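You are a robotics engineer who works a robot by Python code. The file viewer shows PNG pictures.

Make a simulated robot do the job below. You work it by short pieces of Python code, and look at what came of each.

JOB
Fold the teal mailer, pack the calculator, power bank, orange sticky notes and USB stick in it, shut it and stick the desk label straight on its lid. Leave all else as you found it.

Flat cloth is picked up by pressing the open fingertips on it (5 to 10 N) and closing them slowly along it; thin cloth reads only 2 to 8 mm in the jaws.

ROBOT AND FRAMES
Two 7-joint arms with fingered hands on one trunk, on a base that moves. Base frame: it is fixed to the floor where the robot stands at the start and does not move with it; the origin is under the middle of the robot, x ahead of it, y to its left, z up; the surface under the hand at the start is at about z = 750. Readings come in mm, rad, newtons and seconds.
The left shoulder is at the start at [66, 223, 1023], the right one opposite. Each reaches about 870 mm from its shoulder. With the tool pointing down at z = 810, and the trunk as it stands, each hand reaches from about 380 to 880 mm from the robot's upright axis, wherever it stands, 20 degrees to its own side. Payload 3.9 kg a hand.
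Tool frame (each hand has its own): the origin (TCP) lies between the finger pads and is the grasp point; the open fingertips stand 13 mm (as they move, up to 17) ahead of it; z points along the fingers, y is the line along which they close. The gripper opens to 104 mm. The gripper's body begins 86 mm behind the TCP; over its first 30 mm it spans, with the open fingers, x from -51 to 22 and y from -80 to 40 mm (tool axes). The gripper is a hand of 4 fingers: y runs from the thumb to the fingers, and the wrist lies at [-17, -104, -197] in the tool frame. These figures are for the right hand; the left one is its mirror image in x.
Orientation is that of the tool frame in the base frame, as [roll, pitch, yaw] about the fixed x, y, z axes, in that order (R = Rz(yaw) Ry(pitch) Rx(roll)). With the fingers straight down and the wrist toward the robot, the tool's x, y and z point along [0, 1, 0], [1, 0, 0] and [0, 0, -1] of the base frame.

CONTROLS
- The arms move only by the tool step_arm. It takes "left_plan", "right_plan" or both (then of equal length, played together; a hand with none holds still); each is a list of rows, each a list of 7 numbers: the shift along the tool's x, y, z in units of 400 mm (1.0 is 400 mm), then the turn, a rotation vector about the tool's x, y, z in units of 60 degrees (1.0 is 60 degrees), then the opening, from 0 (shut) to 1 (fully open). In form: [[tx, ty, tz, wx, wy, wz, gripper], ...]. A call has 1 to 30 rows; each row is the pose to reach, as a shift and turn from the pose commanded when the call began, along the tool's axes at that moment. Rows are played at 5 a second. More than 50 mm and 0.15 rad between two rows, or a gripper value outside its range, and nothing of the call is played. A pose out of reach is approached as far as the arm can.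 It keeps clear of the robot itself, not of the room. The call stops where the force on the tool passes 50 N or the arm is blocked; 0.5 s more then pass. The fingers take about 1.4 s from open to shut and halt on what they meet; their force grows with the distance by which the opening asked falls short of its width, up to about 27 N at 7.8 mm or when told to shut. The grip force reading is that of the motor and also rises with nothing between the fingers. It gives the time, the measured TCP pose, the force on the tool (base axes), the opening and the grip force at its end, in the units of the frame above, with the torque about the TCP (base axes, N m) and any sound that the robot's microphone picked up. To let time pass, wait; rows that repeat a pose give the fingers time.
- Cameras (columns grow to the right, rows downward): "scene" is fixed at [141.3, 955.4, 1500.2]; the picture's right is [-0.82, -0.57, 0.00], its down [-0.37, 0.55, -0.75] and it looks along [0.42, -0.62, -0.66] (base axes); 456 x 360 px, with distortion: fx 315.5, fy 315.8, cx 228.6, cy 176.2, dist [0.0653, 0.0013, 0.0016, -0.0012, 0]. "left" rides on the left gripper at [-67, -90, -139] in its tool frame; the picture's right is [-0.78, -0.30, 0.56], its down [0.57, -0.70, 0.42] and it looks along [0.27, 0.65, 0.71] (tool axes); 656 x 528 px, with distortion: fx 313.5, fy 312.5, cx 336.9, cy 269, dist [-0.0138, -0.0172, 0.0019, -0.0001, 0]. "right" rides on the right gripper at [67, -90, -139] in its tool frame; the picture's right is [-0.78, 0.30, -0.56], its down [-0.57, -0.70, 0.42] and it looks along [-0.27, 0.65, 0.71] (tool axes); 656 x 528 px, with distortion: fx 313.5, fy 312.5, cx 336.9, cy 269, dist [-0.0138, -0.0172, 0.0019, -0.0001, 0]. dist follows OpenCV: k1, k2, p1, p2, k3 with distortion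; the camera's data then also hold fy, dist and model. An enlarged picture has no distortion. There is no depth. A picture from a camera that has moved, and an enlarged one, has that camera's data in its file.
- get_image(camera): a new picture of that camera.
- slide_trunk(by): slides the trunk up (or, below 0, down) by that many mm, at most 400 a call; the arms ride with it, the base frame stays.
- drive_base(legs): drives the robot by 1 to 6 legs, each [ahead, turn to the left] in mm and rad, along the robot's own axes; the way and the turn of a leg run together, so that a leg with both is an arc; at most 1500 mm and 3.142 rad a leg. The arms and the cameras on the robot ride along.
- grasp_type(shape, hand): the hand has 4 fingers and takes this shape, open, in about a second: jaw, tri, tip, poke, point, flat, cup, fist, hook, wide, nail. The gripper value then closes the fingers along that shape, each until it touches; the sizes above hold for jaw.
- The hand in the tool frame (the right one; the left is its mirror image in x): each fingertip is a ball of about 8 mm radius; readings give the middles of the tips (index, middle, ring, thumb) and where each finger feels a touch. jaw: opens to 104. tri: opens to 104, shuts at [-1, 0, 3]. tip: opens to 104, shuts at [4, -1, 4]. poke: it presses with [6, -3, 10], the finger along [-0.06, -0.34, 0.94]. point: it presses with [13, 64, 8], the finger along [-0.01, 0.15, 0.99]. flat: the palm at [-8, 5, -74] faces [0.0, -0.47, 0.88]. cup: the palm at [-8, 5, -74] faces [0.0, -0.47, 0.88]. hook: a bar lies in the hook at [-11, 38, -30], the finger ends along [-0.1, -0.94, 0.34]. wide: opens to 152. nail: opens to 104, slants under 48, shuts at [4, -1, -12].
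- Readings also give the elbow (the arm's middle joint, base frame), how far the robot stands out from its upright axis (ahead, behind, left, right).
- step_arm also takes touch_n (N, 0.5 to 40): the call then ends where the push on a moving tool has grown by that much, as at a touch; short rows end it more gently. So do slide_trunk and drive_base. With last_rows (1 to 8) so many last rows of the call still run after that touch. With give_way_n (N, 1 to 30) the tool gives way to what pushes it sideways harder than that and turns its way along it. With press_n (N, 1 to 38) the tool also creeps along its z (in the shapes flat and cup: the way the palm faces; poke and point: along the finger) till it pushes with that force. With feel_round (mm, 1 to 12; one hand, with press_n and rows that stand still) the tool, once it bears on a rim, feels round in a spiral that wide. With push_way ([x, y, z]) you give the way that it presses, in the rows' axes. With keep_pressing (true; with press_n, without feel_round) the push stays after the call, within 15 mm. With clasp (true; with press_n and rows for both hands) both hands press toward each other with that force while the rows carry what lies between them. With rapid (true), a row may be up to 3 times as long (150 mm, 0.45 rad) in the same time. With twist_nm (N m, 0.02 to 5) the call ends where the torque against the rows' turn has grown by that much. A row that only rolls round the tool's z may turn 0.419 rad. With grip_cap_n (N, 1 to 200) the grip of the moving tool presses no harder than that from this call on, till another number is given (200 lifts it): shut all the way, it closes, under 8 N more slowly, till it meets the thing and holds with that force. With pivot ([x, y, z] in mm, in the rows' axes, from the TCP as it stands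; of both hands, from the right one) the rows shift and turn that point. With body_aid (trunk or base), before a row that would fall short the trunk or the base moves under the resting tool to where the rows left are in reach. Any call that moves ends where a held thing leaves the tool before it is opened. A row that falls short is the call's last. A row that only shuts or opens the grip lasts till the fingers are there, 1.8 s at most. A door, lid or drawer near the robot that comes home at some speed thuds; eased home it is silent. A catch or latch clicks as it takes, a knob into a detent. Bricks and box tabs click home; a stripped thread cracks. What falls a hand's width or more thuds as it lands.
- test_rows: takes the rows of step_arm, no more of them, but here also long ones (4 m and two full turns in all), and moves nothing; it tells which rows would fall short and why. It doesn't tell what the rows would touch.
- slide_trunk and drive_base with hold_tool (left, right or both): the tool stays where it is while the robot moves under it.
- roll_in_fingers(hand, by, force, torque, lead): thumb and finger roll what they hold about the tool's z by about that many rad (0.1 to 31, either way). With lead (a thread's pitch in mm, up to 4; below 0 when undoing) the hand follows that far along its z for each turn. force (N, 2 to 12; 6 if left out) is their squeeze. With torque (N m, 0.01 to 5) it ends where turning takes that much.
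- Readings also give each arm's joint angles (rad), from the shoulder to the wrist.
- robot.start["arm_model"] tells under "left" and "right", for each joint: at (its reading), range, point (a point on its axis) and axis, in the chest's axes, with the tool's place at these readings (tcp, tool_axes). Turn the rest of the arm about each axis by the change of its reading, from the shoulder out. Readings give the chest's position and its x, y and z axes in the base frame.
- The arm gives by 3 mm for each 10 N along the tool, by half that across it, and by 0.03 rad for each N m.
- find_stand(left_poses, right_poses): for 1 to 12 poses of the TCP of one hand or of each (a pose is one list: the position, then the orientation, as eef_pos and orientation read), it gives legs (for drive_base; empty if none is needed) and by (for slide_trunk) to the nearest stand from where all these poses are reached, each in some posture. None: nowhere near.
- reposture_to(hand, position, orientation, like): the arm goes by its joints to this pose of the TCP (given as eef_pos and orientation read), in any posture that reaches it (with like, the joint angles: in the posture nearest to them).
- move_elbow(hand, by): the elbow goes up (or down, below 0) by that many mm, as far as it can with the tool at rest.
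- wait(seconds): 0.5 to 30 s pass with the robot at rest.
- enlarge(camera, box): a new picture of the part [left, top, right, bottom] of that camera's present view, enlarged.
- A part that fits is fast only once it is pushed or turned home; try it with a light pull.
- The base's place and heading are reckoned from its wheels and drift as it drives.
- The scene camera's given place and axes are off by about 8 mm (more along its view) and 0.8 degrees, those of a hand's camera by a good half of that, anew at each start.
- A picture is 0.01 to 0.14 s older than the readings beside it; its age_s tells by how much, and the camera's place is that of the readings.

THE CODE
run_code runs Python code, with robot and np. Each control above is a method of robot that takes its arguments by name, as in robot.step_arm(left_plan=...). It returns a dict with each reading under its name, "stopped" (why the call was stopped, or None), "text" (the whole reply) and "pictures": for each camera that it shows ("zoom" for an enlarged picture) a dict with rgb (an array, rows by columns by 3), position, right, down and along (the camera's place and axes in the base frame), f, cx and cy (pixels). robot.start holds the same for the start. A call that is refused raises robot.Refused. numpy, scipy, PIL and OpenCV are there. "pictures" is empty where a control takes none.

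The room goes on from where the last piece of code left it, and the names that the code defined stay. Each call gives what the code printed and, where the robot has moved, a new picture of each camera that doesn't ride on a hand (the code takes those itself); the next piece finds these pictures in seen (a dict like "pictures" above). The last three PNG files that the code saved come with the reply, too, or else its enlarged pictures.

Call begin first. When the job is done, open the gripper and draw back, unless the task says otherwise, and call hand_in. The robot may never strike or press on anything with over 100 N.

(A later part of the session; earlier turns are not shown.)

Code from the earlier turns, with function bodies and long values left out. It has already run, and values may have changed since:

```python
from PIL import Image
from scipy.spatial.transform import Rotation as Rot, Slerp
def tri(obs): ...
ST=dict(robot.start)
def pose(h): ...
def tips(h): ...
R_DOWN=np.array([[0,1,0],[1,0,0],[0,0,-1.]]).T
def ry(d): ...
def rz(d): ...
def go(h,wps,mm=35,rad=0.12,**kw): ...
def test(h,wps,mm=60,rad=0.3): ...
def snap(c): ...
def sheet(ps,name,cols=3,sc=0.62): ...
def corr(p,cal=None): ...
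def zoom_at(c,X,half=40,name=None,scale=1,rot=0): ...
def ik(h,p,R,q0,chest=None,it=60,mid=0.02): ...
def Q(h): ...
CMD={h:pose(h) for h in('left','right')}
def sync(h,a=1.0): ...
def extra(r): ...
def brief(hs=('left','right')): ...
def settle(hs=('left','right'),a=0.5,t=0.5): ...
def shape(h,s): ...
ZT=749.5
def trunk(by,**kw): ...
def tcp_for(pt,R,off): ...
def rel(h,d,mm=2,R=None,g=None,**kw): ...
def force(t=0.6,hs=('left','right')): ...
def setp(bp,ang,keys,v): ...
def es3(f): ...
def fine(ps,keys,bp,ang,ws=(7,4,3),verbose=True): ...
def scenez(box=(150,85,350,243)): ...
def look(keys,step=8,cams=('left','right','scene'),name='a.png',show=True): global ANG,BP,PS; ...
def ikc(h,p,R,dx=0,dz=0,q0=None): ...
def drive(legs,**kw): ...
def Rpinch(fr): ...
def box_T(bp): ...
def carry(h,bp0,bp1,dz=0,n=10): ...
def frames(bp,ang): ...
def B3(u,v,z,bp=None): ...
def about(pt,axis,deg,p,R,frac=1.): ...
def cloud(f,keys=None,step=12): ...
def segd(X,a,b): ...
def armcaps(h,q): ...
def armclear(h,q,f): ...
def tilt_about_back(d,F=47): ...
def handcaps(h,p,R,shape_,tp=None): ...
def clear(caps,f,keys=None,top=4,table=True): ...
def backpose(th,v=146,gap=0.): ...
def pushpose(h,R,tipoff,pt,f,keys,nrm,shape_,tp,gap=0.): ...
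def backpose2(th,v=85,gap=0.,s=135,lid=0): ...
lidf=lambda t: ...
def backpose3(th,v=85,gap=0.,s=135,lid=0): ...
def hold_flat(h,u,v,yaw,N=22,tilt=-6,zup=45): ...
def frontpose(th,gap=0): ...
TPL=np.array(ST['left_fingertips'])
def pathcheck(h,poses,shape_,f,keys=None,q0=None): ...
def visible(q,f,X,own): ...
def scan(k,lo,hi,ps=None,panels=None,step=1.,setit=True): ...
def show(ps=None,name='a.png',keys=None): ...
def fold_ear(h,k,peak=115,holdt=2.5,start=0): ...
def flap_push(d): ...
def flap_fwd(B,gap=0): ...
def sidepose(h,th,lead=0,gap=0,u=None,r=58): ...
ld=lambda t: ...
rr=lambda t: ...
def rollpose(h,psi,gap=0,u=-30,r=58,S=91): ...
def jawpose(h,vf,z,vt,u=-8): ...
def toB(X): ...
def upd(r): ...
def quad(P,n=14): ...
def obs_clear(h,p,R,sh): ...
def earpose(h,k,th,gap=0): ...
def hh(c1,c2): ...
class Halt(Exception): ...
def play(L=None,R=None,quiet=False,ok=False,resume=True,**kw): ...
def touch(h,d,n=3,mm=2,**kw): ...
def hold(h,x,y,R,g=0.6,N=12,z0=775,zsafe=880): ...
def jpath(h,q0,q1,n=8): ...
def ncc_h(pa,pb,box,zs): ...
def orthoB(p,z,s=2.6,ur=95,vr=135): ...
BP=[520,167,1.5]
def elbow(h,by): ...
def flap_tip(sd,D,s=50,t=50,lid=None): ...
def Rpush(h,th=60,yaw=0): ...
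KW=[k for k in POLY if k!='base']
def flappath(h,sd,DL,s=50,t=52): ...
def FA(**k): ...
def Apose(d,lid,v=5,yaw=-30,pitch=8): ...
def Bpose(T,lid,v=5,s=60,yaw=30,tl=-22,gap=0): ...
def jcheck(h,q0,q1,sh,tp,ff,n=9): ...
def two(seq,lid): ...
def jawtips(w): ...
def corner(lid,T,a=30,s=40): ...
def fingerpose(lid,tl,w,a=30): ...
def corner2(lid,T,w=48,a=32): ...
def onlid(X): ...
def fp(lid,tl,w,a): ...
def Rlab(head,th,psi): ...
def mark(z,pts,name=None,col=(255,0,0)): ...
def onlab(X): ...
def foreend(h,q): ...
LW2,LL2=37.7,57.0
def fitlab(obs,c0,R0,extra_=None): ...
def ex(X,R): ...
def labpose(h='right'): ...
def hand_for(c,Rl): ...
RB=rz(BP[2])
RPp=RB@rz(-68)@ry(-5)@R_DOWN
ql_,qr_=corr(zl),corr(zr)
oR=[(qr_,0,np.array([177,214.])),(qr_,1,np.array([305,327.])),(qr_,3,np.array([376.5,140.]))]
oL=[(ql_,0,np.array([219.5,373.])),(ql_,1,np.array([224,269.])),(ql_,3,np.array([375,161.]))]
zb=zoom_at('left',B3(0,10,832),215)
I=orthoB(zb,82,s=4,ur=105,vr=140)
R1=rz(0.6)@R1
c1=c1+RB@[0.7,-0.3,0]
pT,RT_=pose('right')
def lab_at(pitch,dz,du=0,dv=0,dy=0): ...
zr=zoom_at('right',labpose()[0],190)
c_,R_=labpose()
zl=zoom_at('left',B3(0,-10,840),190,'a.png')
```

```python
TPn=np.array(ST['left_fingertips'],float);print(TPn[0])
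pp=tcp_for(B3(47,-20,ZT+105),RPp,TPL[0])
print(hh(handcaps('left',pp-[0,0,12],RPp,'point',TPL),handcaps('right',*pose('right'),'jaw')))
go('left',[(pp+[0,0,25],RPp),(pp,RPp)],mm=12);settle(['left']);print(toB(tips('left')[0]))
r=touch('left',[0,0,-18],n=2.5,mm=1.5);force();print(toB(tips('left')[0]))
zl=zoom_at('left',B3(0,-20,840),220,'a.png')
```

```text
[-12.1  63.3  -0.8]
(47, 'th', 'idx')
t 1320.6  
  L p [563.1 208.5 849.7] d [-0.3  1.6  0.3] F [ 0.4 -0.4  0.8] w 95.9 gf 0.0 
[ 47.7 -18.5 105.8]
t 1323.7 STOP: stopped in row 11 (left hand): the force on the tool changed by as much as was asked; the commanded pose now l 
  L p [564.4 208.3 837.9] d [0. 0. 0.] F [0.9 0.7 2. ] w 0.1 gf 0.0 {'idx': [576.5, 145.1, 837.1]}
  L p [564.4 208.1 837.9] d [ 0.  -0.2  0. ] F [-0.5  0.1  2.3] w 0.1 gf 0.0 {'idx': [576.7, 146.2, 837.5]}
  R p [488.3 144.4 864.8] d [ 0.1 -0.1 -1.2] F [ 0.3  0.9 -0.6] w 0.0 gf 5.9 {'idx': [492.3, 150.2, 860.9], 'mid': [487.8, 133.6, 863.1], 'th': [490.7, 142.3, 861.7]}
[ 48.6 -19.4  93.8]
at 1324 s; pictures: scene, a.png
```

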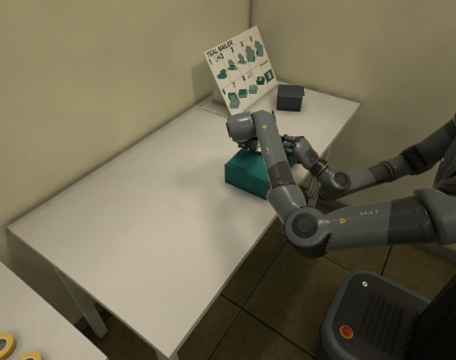

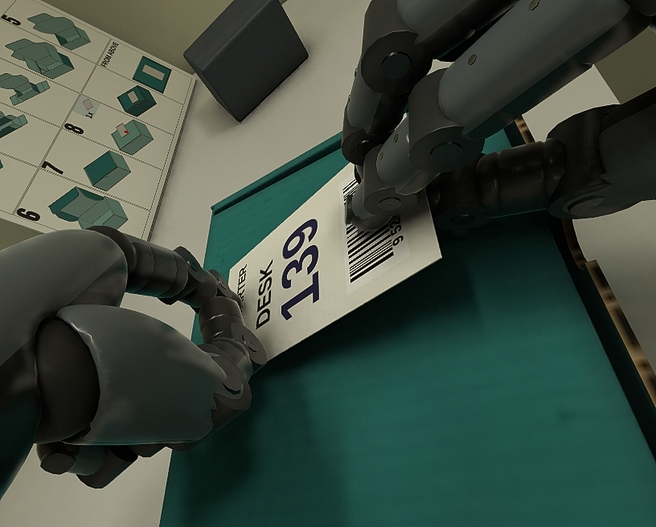

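```python
go('left',[(None,)]*3,press_n=2.5,keep_pressing=True,push_way=(CMD['left'][1].T@[0,0,-1]).tolist(),quiet=True)
pR,RR_=CMD['right'];yv=RR_[:,1]
play(R=[(pR+yv*6*t,RR_,0.125*t) for t in(0.4,0.7,1,1,1,1)],ok=True,grip_cap_n=200);HOLDING=False
force();print(np.round([toB(t) for t in tips('right')],1))
zl=zoom_at('left',B3(0,-20,840),220,'a.png')
```

```text
t 1326.8  
  R p [489.2 143.9 870.9] d [-0.8 -1.1 -0.8] F [-0.7 -0.4 -0.4] w 13.5 gf 0.0 
  L p [562.5 207.4 838. ] d [-1.6 -0.8  0.3] F [ 0.1 -0.6  2.1] w 0.1 gf 0.2 {'idx': [574.3, 146.0, 837.5]}
  R p [489.1 144.  870.9] d [-0.9 -1.  -0.8] F [-0.8  0.1 -0.8] w 12.9 gf 0.0 {'th': [489.3, 141.7, 860.5]}
[[-30.2  -9.  132.5]
 [-34.6 -27.9 135.6]
 [-99.4 -34.  134. ]
 [-42.5 -20.  105.1]]
at 1327 s; pictures: scene, a.png
```

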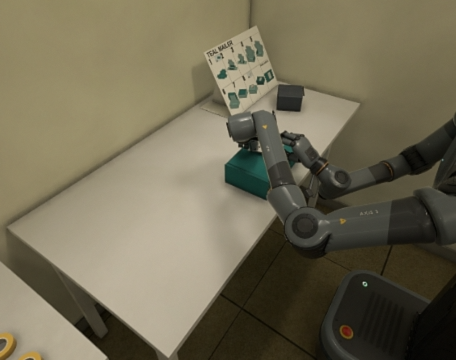

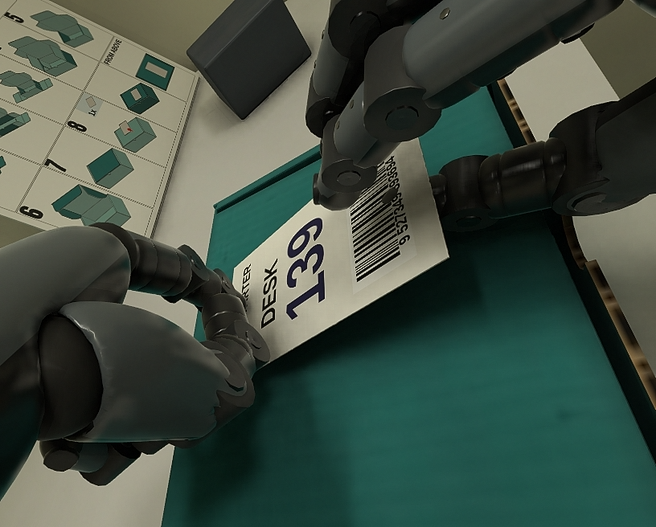

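```python
rel('right',RB@[-34,0,-1],mm=2.0,ok=True);force()
zl=zoom_at('left',B3(0,-20,840),220,'a.png')
```

```text
t 1331.5  
  R p [455.9 144.6 869.5] d [-0.1  0.4 -1.2] F [-0.9  0.3 -0.6] w 12.6 gf 0.0 
  L p [562.5 208.2 833.3] d [-1.6  0.  -4.4] F [ 0.6 -0.4  0.9] w 95.7 gf 0.0 {'idx': [575.7, 144.6, 832.6]}
  R p [455.9 144.6 869.5] d [-0.1  0.4 -1.2] F [ 0.4  0.2 -0.1] w 12.6 gf 0.0
at 1332 s; pictures: scene, a.png
```

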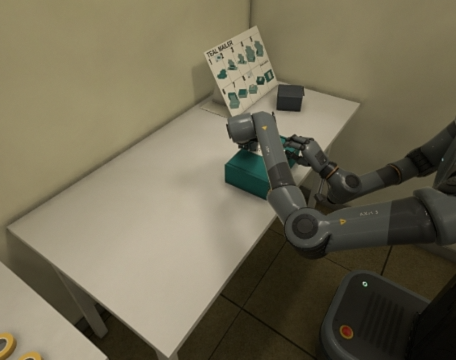

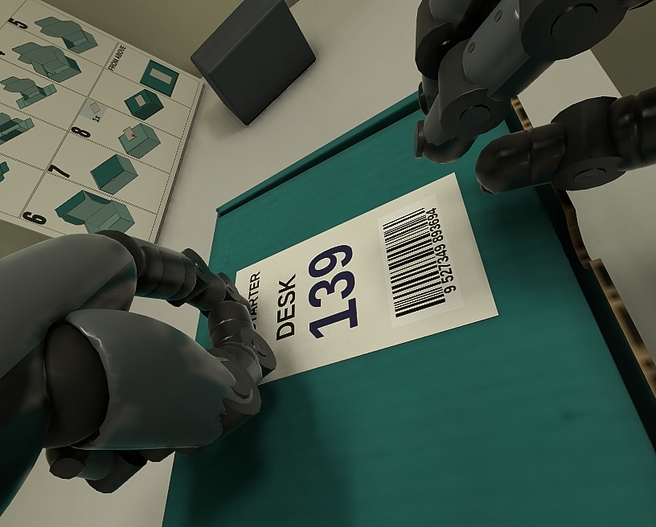

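```python
rel('right',RB@[-30,0,40],mm=10,quiet=True);rel('right',RB@[-10,-130,30],mm=20)
sync('left');rel('left',[0,0,12],mm=3,quiet=True);sync('left')
go('left',[(tcp_for(B3(75,10,890),RPp,TPL[0]),RPp)],mm=15);settle(['left'])
zl=zoom_at('left',B3(0,-10,832),260,'a.png')
orthoB(zl,81.5,s=4,ur=105,vr=140).save('b.png')
```

```text
t 1335.4  
  R p [418.3  14.3 941.5] d [-1.   1.1  0.8] F [0.3 0.4 0.9] w 12.6 gf 0.0 
t 1337.7  
  L p [589.  238.1 883.8] d [-1.7  0.5 -1.1] F [-0.1  0.3 -0.6] w 95.7 gf 0.1
at 1338 s; pictures: scene, a.png, b.png
```

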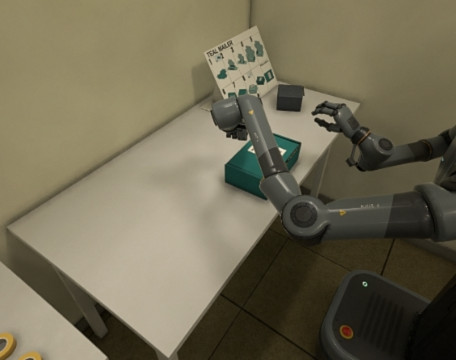

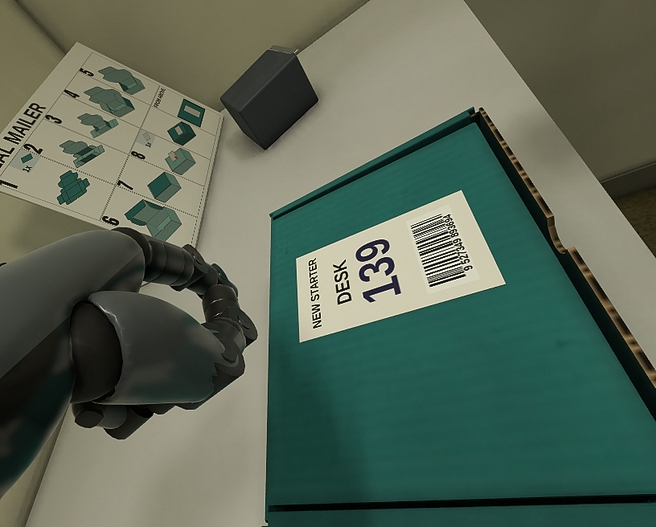

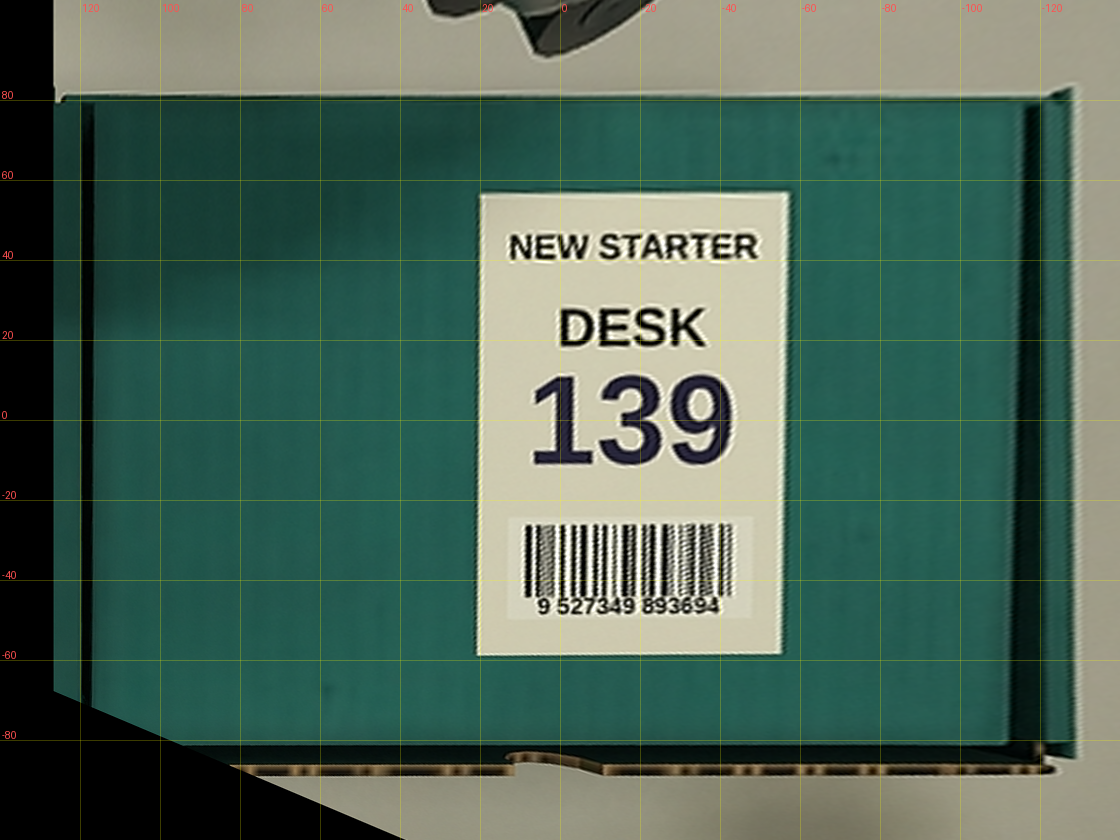

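```python
def presspt(u,v,N=8,rows=8):
    p=tcp_for(B3(u,v,ZT+97),RPp,TPL[0])
    go('left',[(p+[0,0,3],RPp)],mm=12,quiet=True);settle(['left'],a=0)
    touch('left',[0,0,-22],n=2,mm=2)
    r=go('left',[(None,)]*rows,press_n=N,push_way=(CMD['left'][1].T@[0,0,-1]).tolist(),quiet=True)
    print((u,v),np.round(toB(tips('left')[0]),1),ST['left_wrist_force'],extra(r))
    sync('left');rel('left',[0,0,14],mm=4,quiet=True)
presspt(0,-18,8,12)
zl=zoom_at('left',B3(0,-10,832),260,'a.png')
```

```text
t 1342.8 STOP: stopped in row 8 (left hand): the force on the tool changed by as much as was asked; the commanded pose now li 
  L p [515.7 206.8 834.2] d [0. 0. 0.] F [-0.2  0.7  0.4] w 0.0 gf 0.0 {'idx': [528.7, 143.2, 832.0]}
(0, -18) [ -0.6 -19.   87.4] [1.5, 0.0, 8.1]
at 1347 s; pictures: scene, a.png
```

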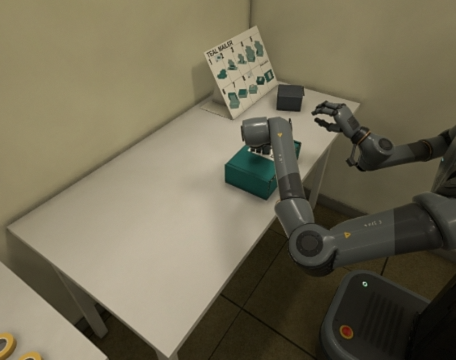

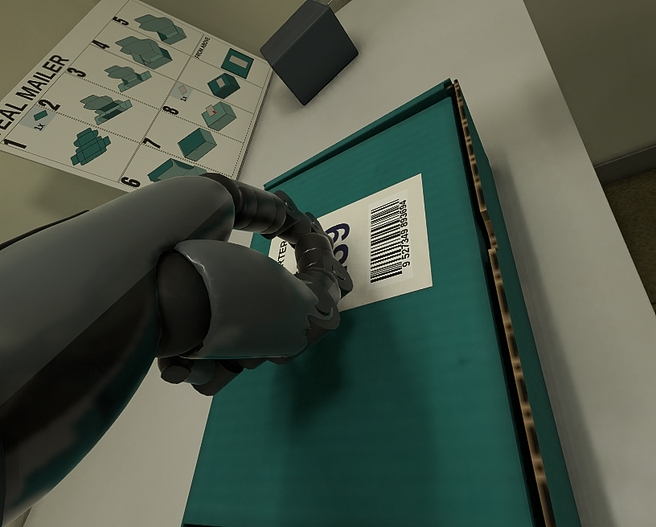

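```python
for u,v in((45,-18),(45,8),(45,-45),(0,-45),(-46,-44),(-46,-18),(-46,9),(0,9)):
    presspt(u,v,8,7)
go('left',[(tcp_for(B3(75,10,890),RPp,TPL[0]),RPp)],mm=15);settle(['left'])
zl=zoom_at('left',B3(0,-10,832),260,'a.png')
orthoB(zl,80,s=4,ur=105,vr=140).save('b.png')
```

```text
t 1349.9 STOP: stopped in row 5 (left hand): the force on the tool changed by as much as was asked; the commanded pose now li 
  L p [562.2 210.1 835.6] d [0. 0. 0.] F [-0.1  0.6  2.1] w 0.2 gf 0.1 {'idx': [576.0, 147.3, 834.7]}
(45, -18) [ 46.4 -18.   89.5] [-1.5, 0.0, 8.5] 
t 1355.5 STOP: stopped in row 4 (left hand): the force on the tool changed by as much as was asked; the commanded pose now li 
  L p [560.6 235.7 835.8] d [0. 0. 0.] F [-0.8  0.   1.6] w 0.1 gf 0.1 {'idx': [574.4, 173.0, 834.4]}
(45, 8) [47.   9.6 89.7] [-0.6, 0.8, 6.7] 
t 1361.5 STOP: stopped in row 4 (left hand): the force on the tool changed by as much as was asked; the commanded pose now li 
  L p [560.4 179.7 835. ] d [0. 0. 0.] F [0.  0.4 1.4] w 96.3 gf 0.0 {'idx': [573.6, 116.9, 833.4]}
(45, -45) [ 43.  -47.   88.4] [-0.6, 1.6, 8.2] 
t 1367.7 STOP: stopped in row 5 (left hand): the force on the tool changed by as much as was asked; the commanded pose now li 
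  L p [518.3 179.4 833.6] d [0. 0. 0.] F [0.3 0.4 0.4] w 96.0 gf 0.1 {'idx': [531.7, 116.3, 832.2]}
(0, -45) [  1.9 -46.9  87.4] [0.2, 2.1, 9.0] 
t 1374.0 STOP: stopped in row 6 (left hand): the force on the tool changed by as much as was asked; the commanded pose now li 
  L p [470.9 180.5 832.1] d [0. 0. 0.] F [ 0.1 -0.2  1. ] w 0.0 gf 0.2 {'idx': [484.6, 116.2, 830.1]}
(-46, -44) [-45.7 -44.6  86. ] [0.3, 1.2, 8.0] 
t 1380.4 STOP: stopped in row 6 (left hand): the force on the tool changed by as much as was asked; the commanded pose now li 
  L p [469.  208.6 832.2] d [0. 0. 0.] F [0.5 0.7 1.4] w 96.1 gf 0.2 {'idx': [482.0, 145.5, 830.6]}
(-46, -18) [-46.  -18.3  87.6] [-0.9, 1.9, 7.3] 
t 1386.7 STOP: stopped in row 6 (left hand): the force on the tool changed by as much as was asked; the commanded pose now li 
  L p [470.2 233.8 833. ] d [0. 0. 0.] F [0.4 0.1 0.5] w 96.0 gf 0.1 {'idx': [484.1, 171.9, 831.7]}
(-46, 9) [-44.9   8.   87.4] [-0.2, 0.2, 6.7] 
t 1393.0 STOP: stopped in row 5 (left hand): the force on the tool changed by as much as was asked; the commanded pose now li 
  L p [515.5 235.2 834.1] d [0. 0. 0.] F [0.  0.7 2.5] w 0.0 gf 0.1 {'idx': [527.6, 171.8, 833.0]}
(0, 9) [-2.4  8.4 89.2] [-1.0, 1.3, 7.7] 
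t 1397.5  
  L p [592.8 238.1 880.5] d [ 2.1  0.5 -4.4] F [-0.6  0.   0.1] w 96.4 gf 0.0
at 1398 s; pictures: scene, a.png, b.png
```

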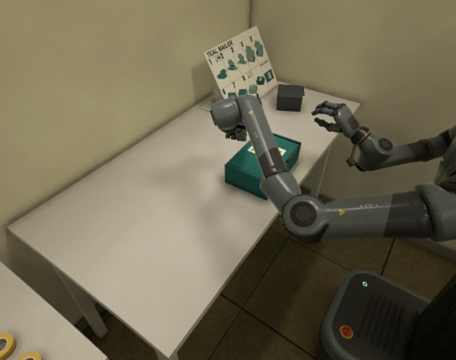

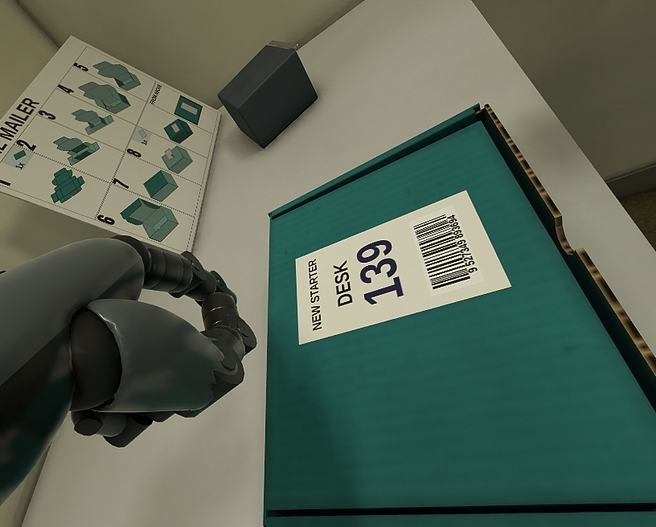

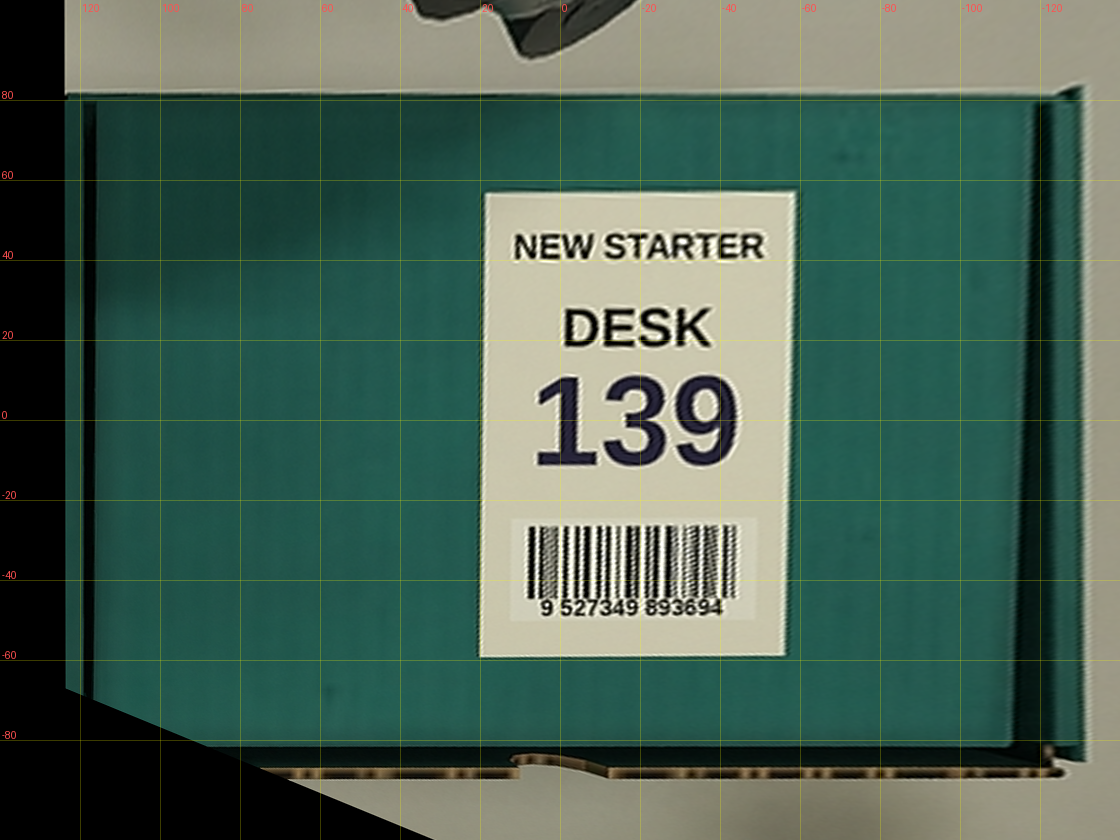

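```python
presspt(5,-19,14,10)
p=tcp_for(B3(20,-19,ZT+100),RPp,TPL[0]);go('left',[(p,RPp)],mm=12,quiet=True);settle(['left'],a=0);touch('left',[0,0,-22],n=2,mm=2)
pw_=(CMD['left'][1].T@[0,0,-1]).tolist()
go('left',[(None,)]*3,press_n=4,push_way=pw_,quiet=True)
for i in range(2):
    r=rel('left',RB@[0,5,0],mm=1,press_n=4,push_way=pw_,ok=True)
sync('left');rel('left',[0,0,14],mm=4,quiet=True)
go('left',[(tcp_for(B3(75,10,890),RPp,TPL[0]),RPp)],mm=15);settle(['left'])
zl=zoom_at('left',B3(0,-10,832),260,'a.png')
orthoB(zl,80,s=4,ur=105,vr=140).save('b.png')
```

```text
t 1402.2 STOP: stopped in row 6 (left hand): the force on the tool changed by as much as was asked; the commanded pose now li 
  L p [522.3 204.9 833.2] d [0. 0. 0.] F [ 0.1 -0.5  1. ] w 0.0 gf 0.0 {'idx': [536.0, 140.9, 832.1]}
(5, -19) [  6.4 -21.2  87. ] [-1.7, 4.3, 14.4] 
t 1408.3 STOP: stopped in row 3 (left hand): the force on the tool changed by as much as was asked; the commanded pose now li 
  L p [537.5 207.6 834. ] d [0. 0. 0.] F [0.2 0.1 2.3] w 0.0 gf 0.1 {'idx': [550.8, 145.5, 831.0]}
t 1410.4  
  L p [536.8 210.1 834.2] d [0. 0. 0.] F [ 0.2 -0.7  4.6] w 96.1 gf 0.0 {'idx': [550.8, 147.4, 832.8]}
t 1411.6  
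  L p [536.8 215.7 834.7] d [0. 0. 0.] F [ 0.1 -2.2  4.3] w 0.0 gf 0.1 {'idx': [550.2, 153.5, 832.5]}
t 1414.3  
  L p [591.1 238.5 883.3] d [ 0.4  0.9 -1.6] F [-0.1 -0.5  0.4] w 0.3 gf 0.1
at 1415 s; pictures: scene, a.png, b.png
```

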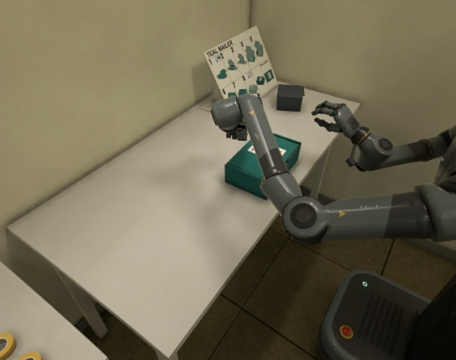

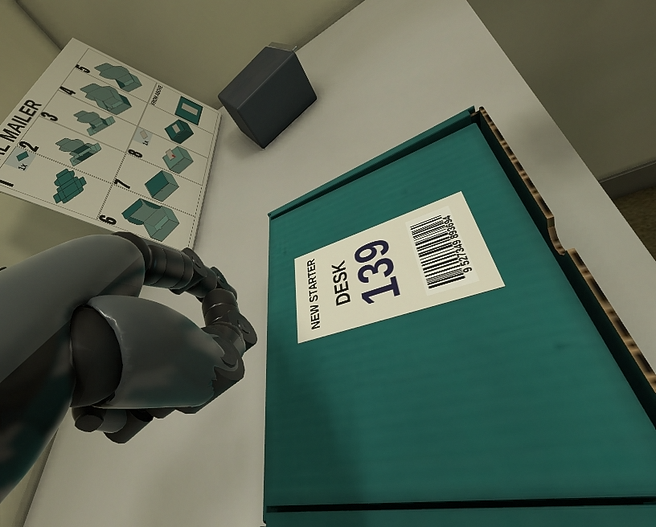

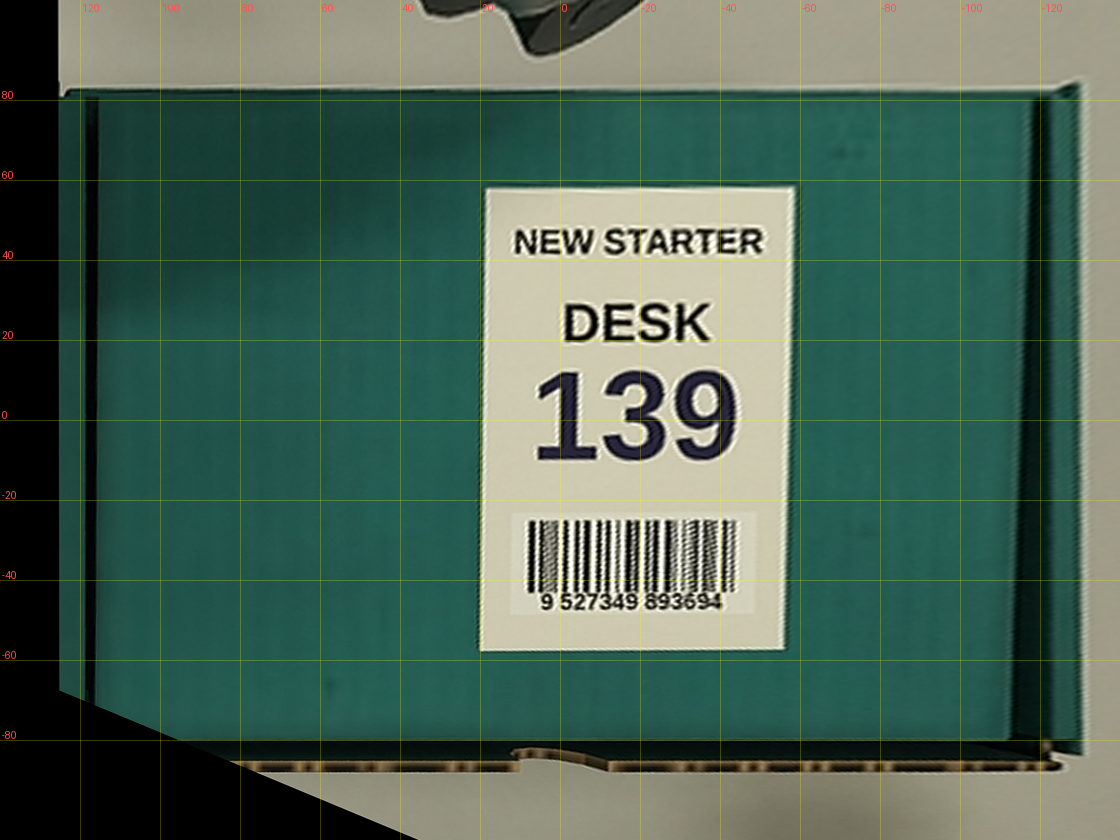

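```python
p=tcp_for(B3(40,-19,ZT+100),RPp,TPL[0]);go('left',[(p,RPp)],mm=12,quiet=True);settle(['left'],a=0);touch('left',[0,0,-22],n=2,mm=2)
RF=Rlab(BP[2],40,0);pf=B3(-88,-35,ZT+70)-RF@[-1,0,3]-RB@[8.5,0,0]
print(clear(handcaps('right',pf,RF,'jaw',jawtips(0)),FA(),KW,top=4))
WF=[(pf+RB@[-45,-40,50],RF,0.0),(pf+RB@[-15,0,0],RF,0.0)]
print(test('right',WF+[(pf+RB@[8,0,0],RF,0.0)])['text'][:300])
q=Q('right')
for w in WF:q,e,m,el=ik('right',w[0],w[1],q);print(np.round(q,1),m,foreend('right',q)[0])
```

```text
t 1418.8 STOP: stopped in row 7 (left hand): the force on the tool changed by as much as was asked; the commanded pose now li 
  L p [555.2 209.1 834. ] d [0. 0. 0.] F [ 0.  -0.6  0.7] w 0.3 gf 0.1 {'idx': [568.5, 146.2, 832.9]}
mid:-3(F) idx:-3(F) ring:-1(F) th:7(F)
every row is in reach
right fingertips at the last pose, as now bent (base frame): [[450.0, 137.0, 830.0], [450.0, 118.0, 830.0], [393.0, 97.0, 851.0], [430.0, 128.0, 807.0]]
every row is in reach
right fingertips at the last pose, as now bent (base frame): [[450.0, 137.0, 830.0], [450.0, 118.0, 830.0], [393.0, 97.0, 851.0], [430.0, 128.0, 807.0]]
[-0.2  0.4 -0.8  2.3 -1.1 -0.9  1.2] 0.22502584002709813 [166.7  84.7 867.4]
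[-0.1  0.4 -0.9  2.  -1.2 -0.9  1.3] 0.4750709880226669 [195.7 115.9 814.2]
at 1419 s; pictures: scene
```

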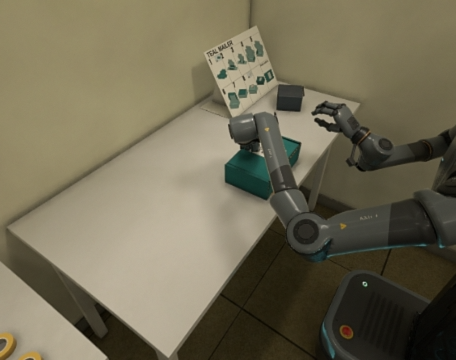

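```python
go('left',[(None,)]*6,press_n=12,keep_pressing=True,push_way=pw_,quiet=True)
pf=pf-[0,0,6];WF=[(pf+RB@[-45,-40,55],RF,0.0),(pf+RB@[-15,0,0],RF,0.0)]
go('right',WF,mm=15,rad=0.08,grip_cap_n=10);settle(['right']);print(np.round([toB(t) for t in tips('right')],1))
r=touch('right',RB@[22,0,0],n=4,mm=1.5);force(2.0);print(np.round([toB(t) for t in tips('right')],1))
zl=zoom_at('left',B3(-60,-10,832),220,'a.png')
```

```text
t 1424.1  
  R p [413.2 127.1 814.9] d [-2.8  1.1 -0.5] F [-0.2 -0.2  0.2] w 0.0 gf 9.9 
[[-109.6  -25.9   67.2]
 [-112.   -44.    66.8]
 [-168.   -62.4  103.5]
 [-116.9  -33.6   61.8]]
t 1427.5 STOP: stopped in row 12 (right hand): the force on the tool changed by as much as was asked; the commanded pose now  
  R p [429.5 127.4 815.9] d [0. 0. 0.] F [-2.  -0.4 -0.2] w 0.0 gf 9.9 {'mid': [445.0, 117.0, 831.7]}
  L p [557.  207.6 831.6] d [ 0.  -1.   0.1] F [ 0.2  1.5 11.2] w 96.0 gf 0.2 {'idx': [570.3, 142.7, 834.0]}
  R p [428.  127.9 815.2] d [-1.5  0.5 -0.7] F [-0.9 -0.1  0.9] w 0.0 gf 10.2 {'mid': [443.4, 117.1, 831.9]}
[[ -95.   -25.4   67.5]
 [ -97.7  -43.8   66.9]
 [-153.4  -62.1  103.7]
 [-102.6  -32.6   61.4]]
at 1430 s; pictures: scene, a.png
```

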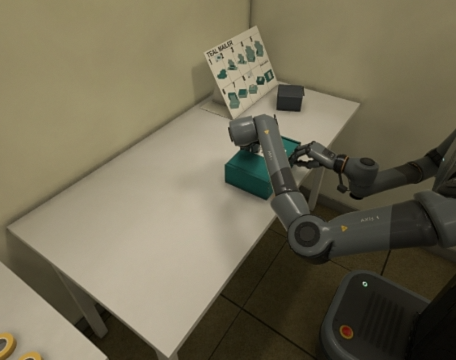

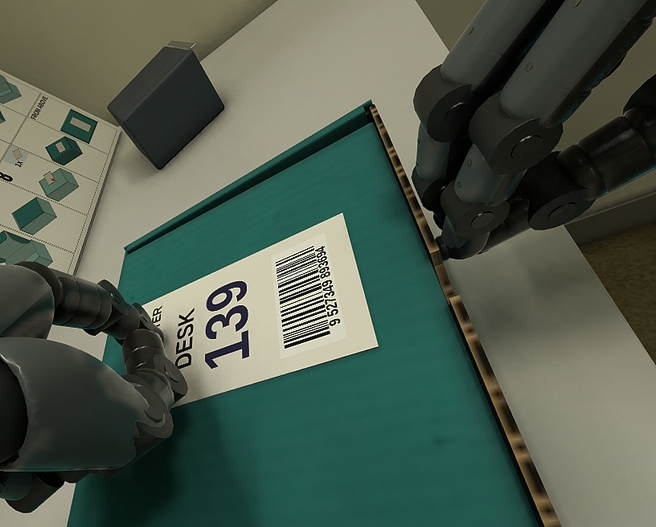

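```python
r=touch('right',RB@[4,0,0],n=4,mm=1);force(2.0);print(np.round([toB(t) for t in tips('right')],1))
sync('right');rel('right',RB@[-20,0,0],mm=4,quiet=True);rel('right',RB@[-20,-60,70],mm=15,quiet=True)
sync('left');rel('left',[0,0,14],mm=4,quiet=True);sync('left')
go('left',[(tcp_for(B3(45,40,900),RPp,TPL[0]),RPp)],mm=15);settle(['left'],t=3)
zl=zoom_at('left',B3(0,0,832),260,'a.png')
orthoB(zl,80.5,s=4,ur=105,vr=140).save('b.png')
```

```text
t 1430.8 STOP: stopped in row 4 (right hand): the force on the tool changed by as much as was asked; the commanded pose now l 
  R p [430.6 128.2 814.5] d [0. 0. 0.] F [-2.6 -1.  -0.7] w 0.0 gf 9.9 {'mid': [446.2, 117.2, 831.5]}
  L p [557.  207.8 831.5] d [ 0.  -0.8  0. ] F [ 0.5 -0.1 12.1] w 95.8 gf 0.0 {'idx': [570.0, 142.9, 833.1]}
  R p [430.7 127.8 814.6] d [ 0.1 -0.4  0.1] F [-2.7  0.9  0.8] w 0.0 gf 9.6 {'mid': [446.0, 116.3, 831.3]}
[[ -92.3  -25.6   66.9]
 [ -95.9  -44.4   65.3]
 [-150.6  -62.3  103.3]
 [ -99.9  -32.8   60.8]]
t 1439.1  
  L p [558.6 269.2 895.1] d [-1.3  2.4  0.2] F [0.2 0.2 0.2] w 95.8 gf 0.0
at 1442 s; pictures: scene, a.png, b.png
```

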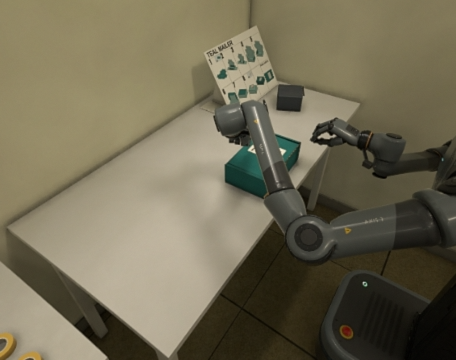

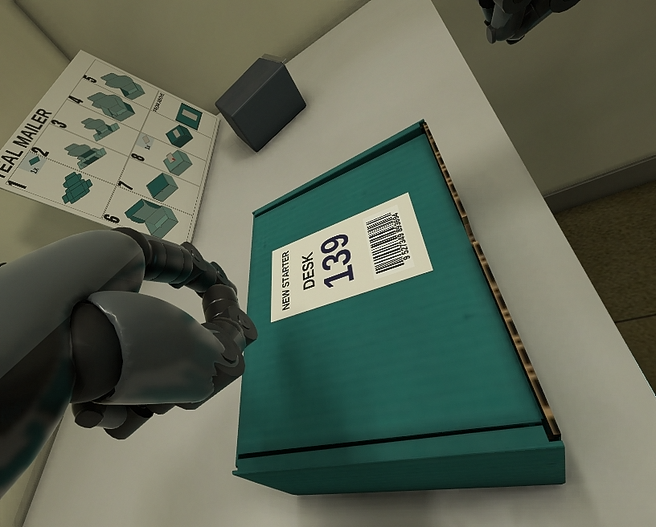

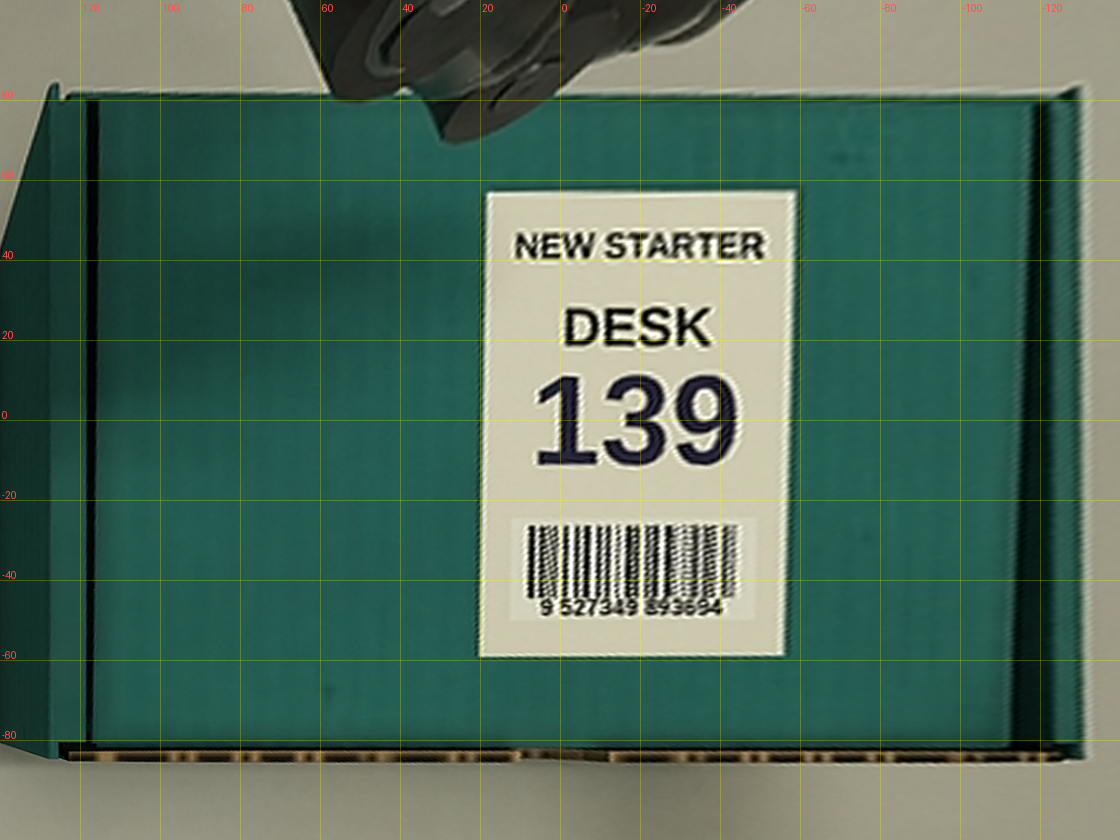

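```python
go('left',[(B3(-20,280,940),RB@rz(-45)@R_DOWN)],mm=25,quiet=True)
go('right',[(np.array([420,-90,930.]),Rlab(15,55,0),1.0)],mm=20,rad=0.1,grip_cap_n=200,ok=True)
trunk(60)
shape('left','jaw');shape('right','jaw')
r=upd(robot.wait(seconds=30));print(extra(r));brief()
s=snap('scene');s0=robot.start['pictures']['scene']['rgb'].astype(np.uint8)
up=lambda a:Image.fromarray(a.astype(np.uint8)).resize((912,720),Image.LANCZOS)
sheet([up(s0),up(s['rgb'])],'a.png',2,1)
a=zoom_at('left',B3(0,0,810),200);b=zoom_at('right',B3(0,0,810),220)
sheet([Image.fromarray(a['rgb'].astype(np.uint8)),Image.fromarray(b['rgb'].astype(np.uint8))],'b.png',2,1)
```

```text
t 1445.6  right hand out of reach, approached as far as the arm can: row 5 (row 5: joint 4 at its end (1 is at the shoulder); short by 15.0 mm and 0.035 rad)
  R p [404.7  -6.1 904.4] d [0. 0. 0.] F [ 0.1 -0.3 -0.3] w 47.3 gf 0.0 
trunk None [-84.7, 160.9, 1127.4] 

  L p [ 502.8  442.6 1001. ] d [ 0.2 -0.8  0.2] F [-0.4 -0.1 -0.2] w 96.2 gf 0.1 
  R p [405.1  -6.8 964.9] d [-0.1 -0.5  1.3] F [-0.1 -0.1  0.2] w 100.4 gf 0.0
at 1479 s; pictures: scene, a.png, b.png
```

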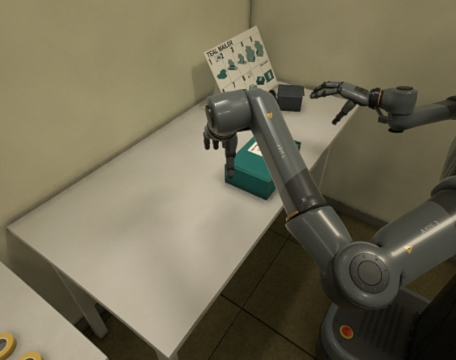

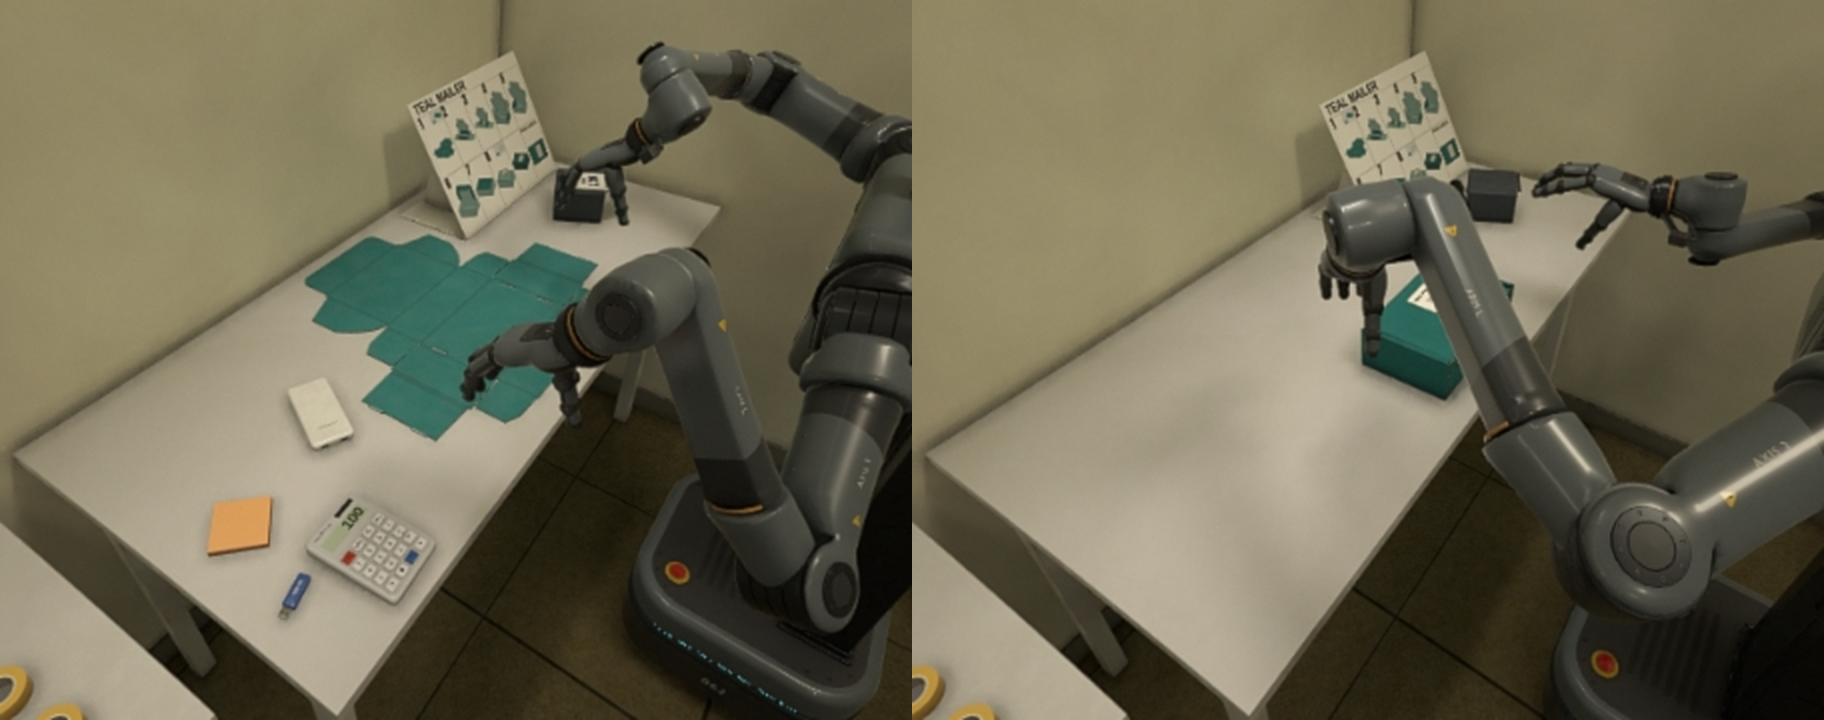

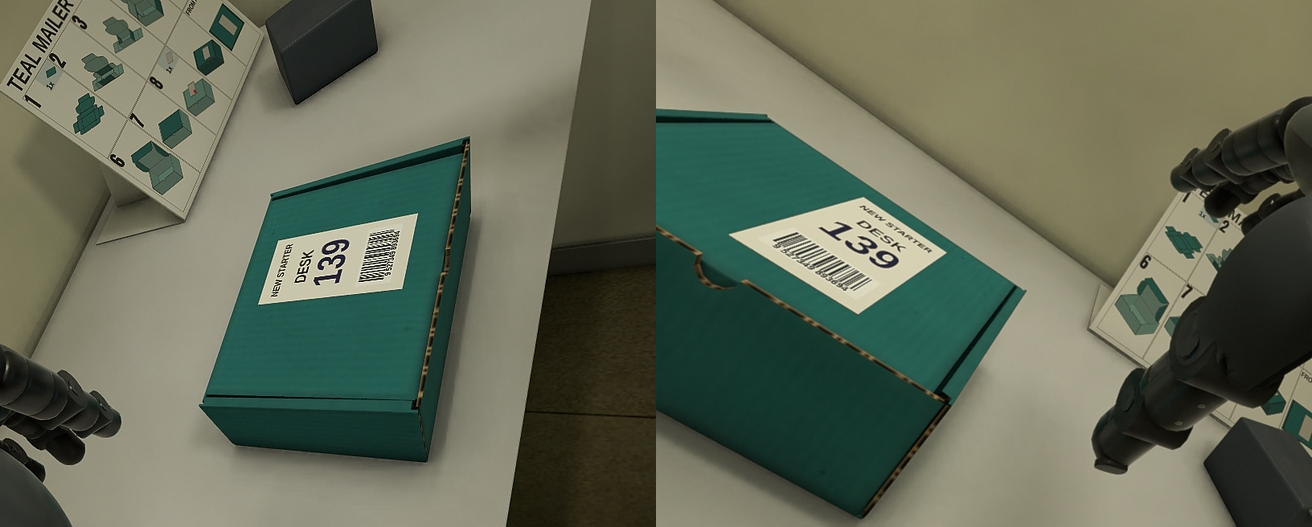

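Request:
hand_in()

```text
Handed in.
```

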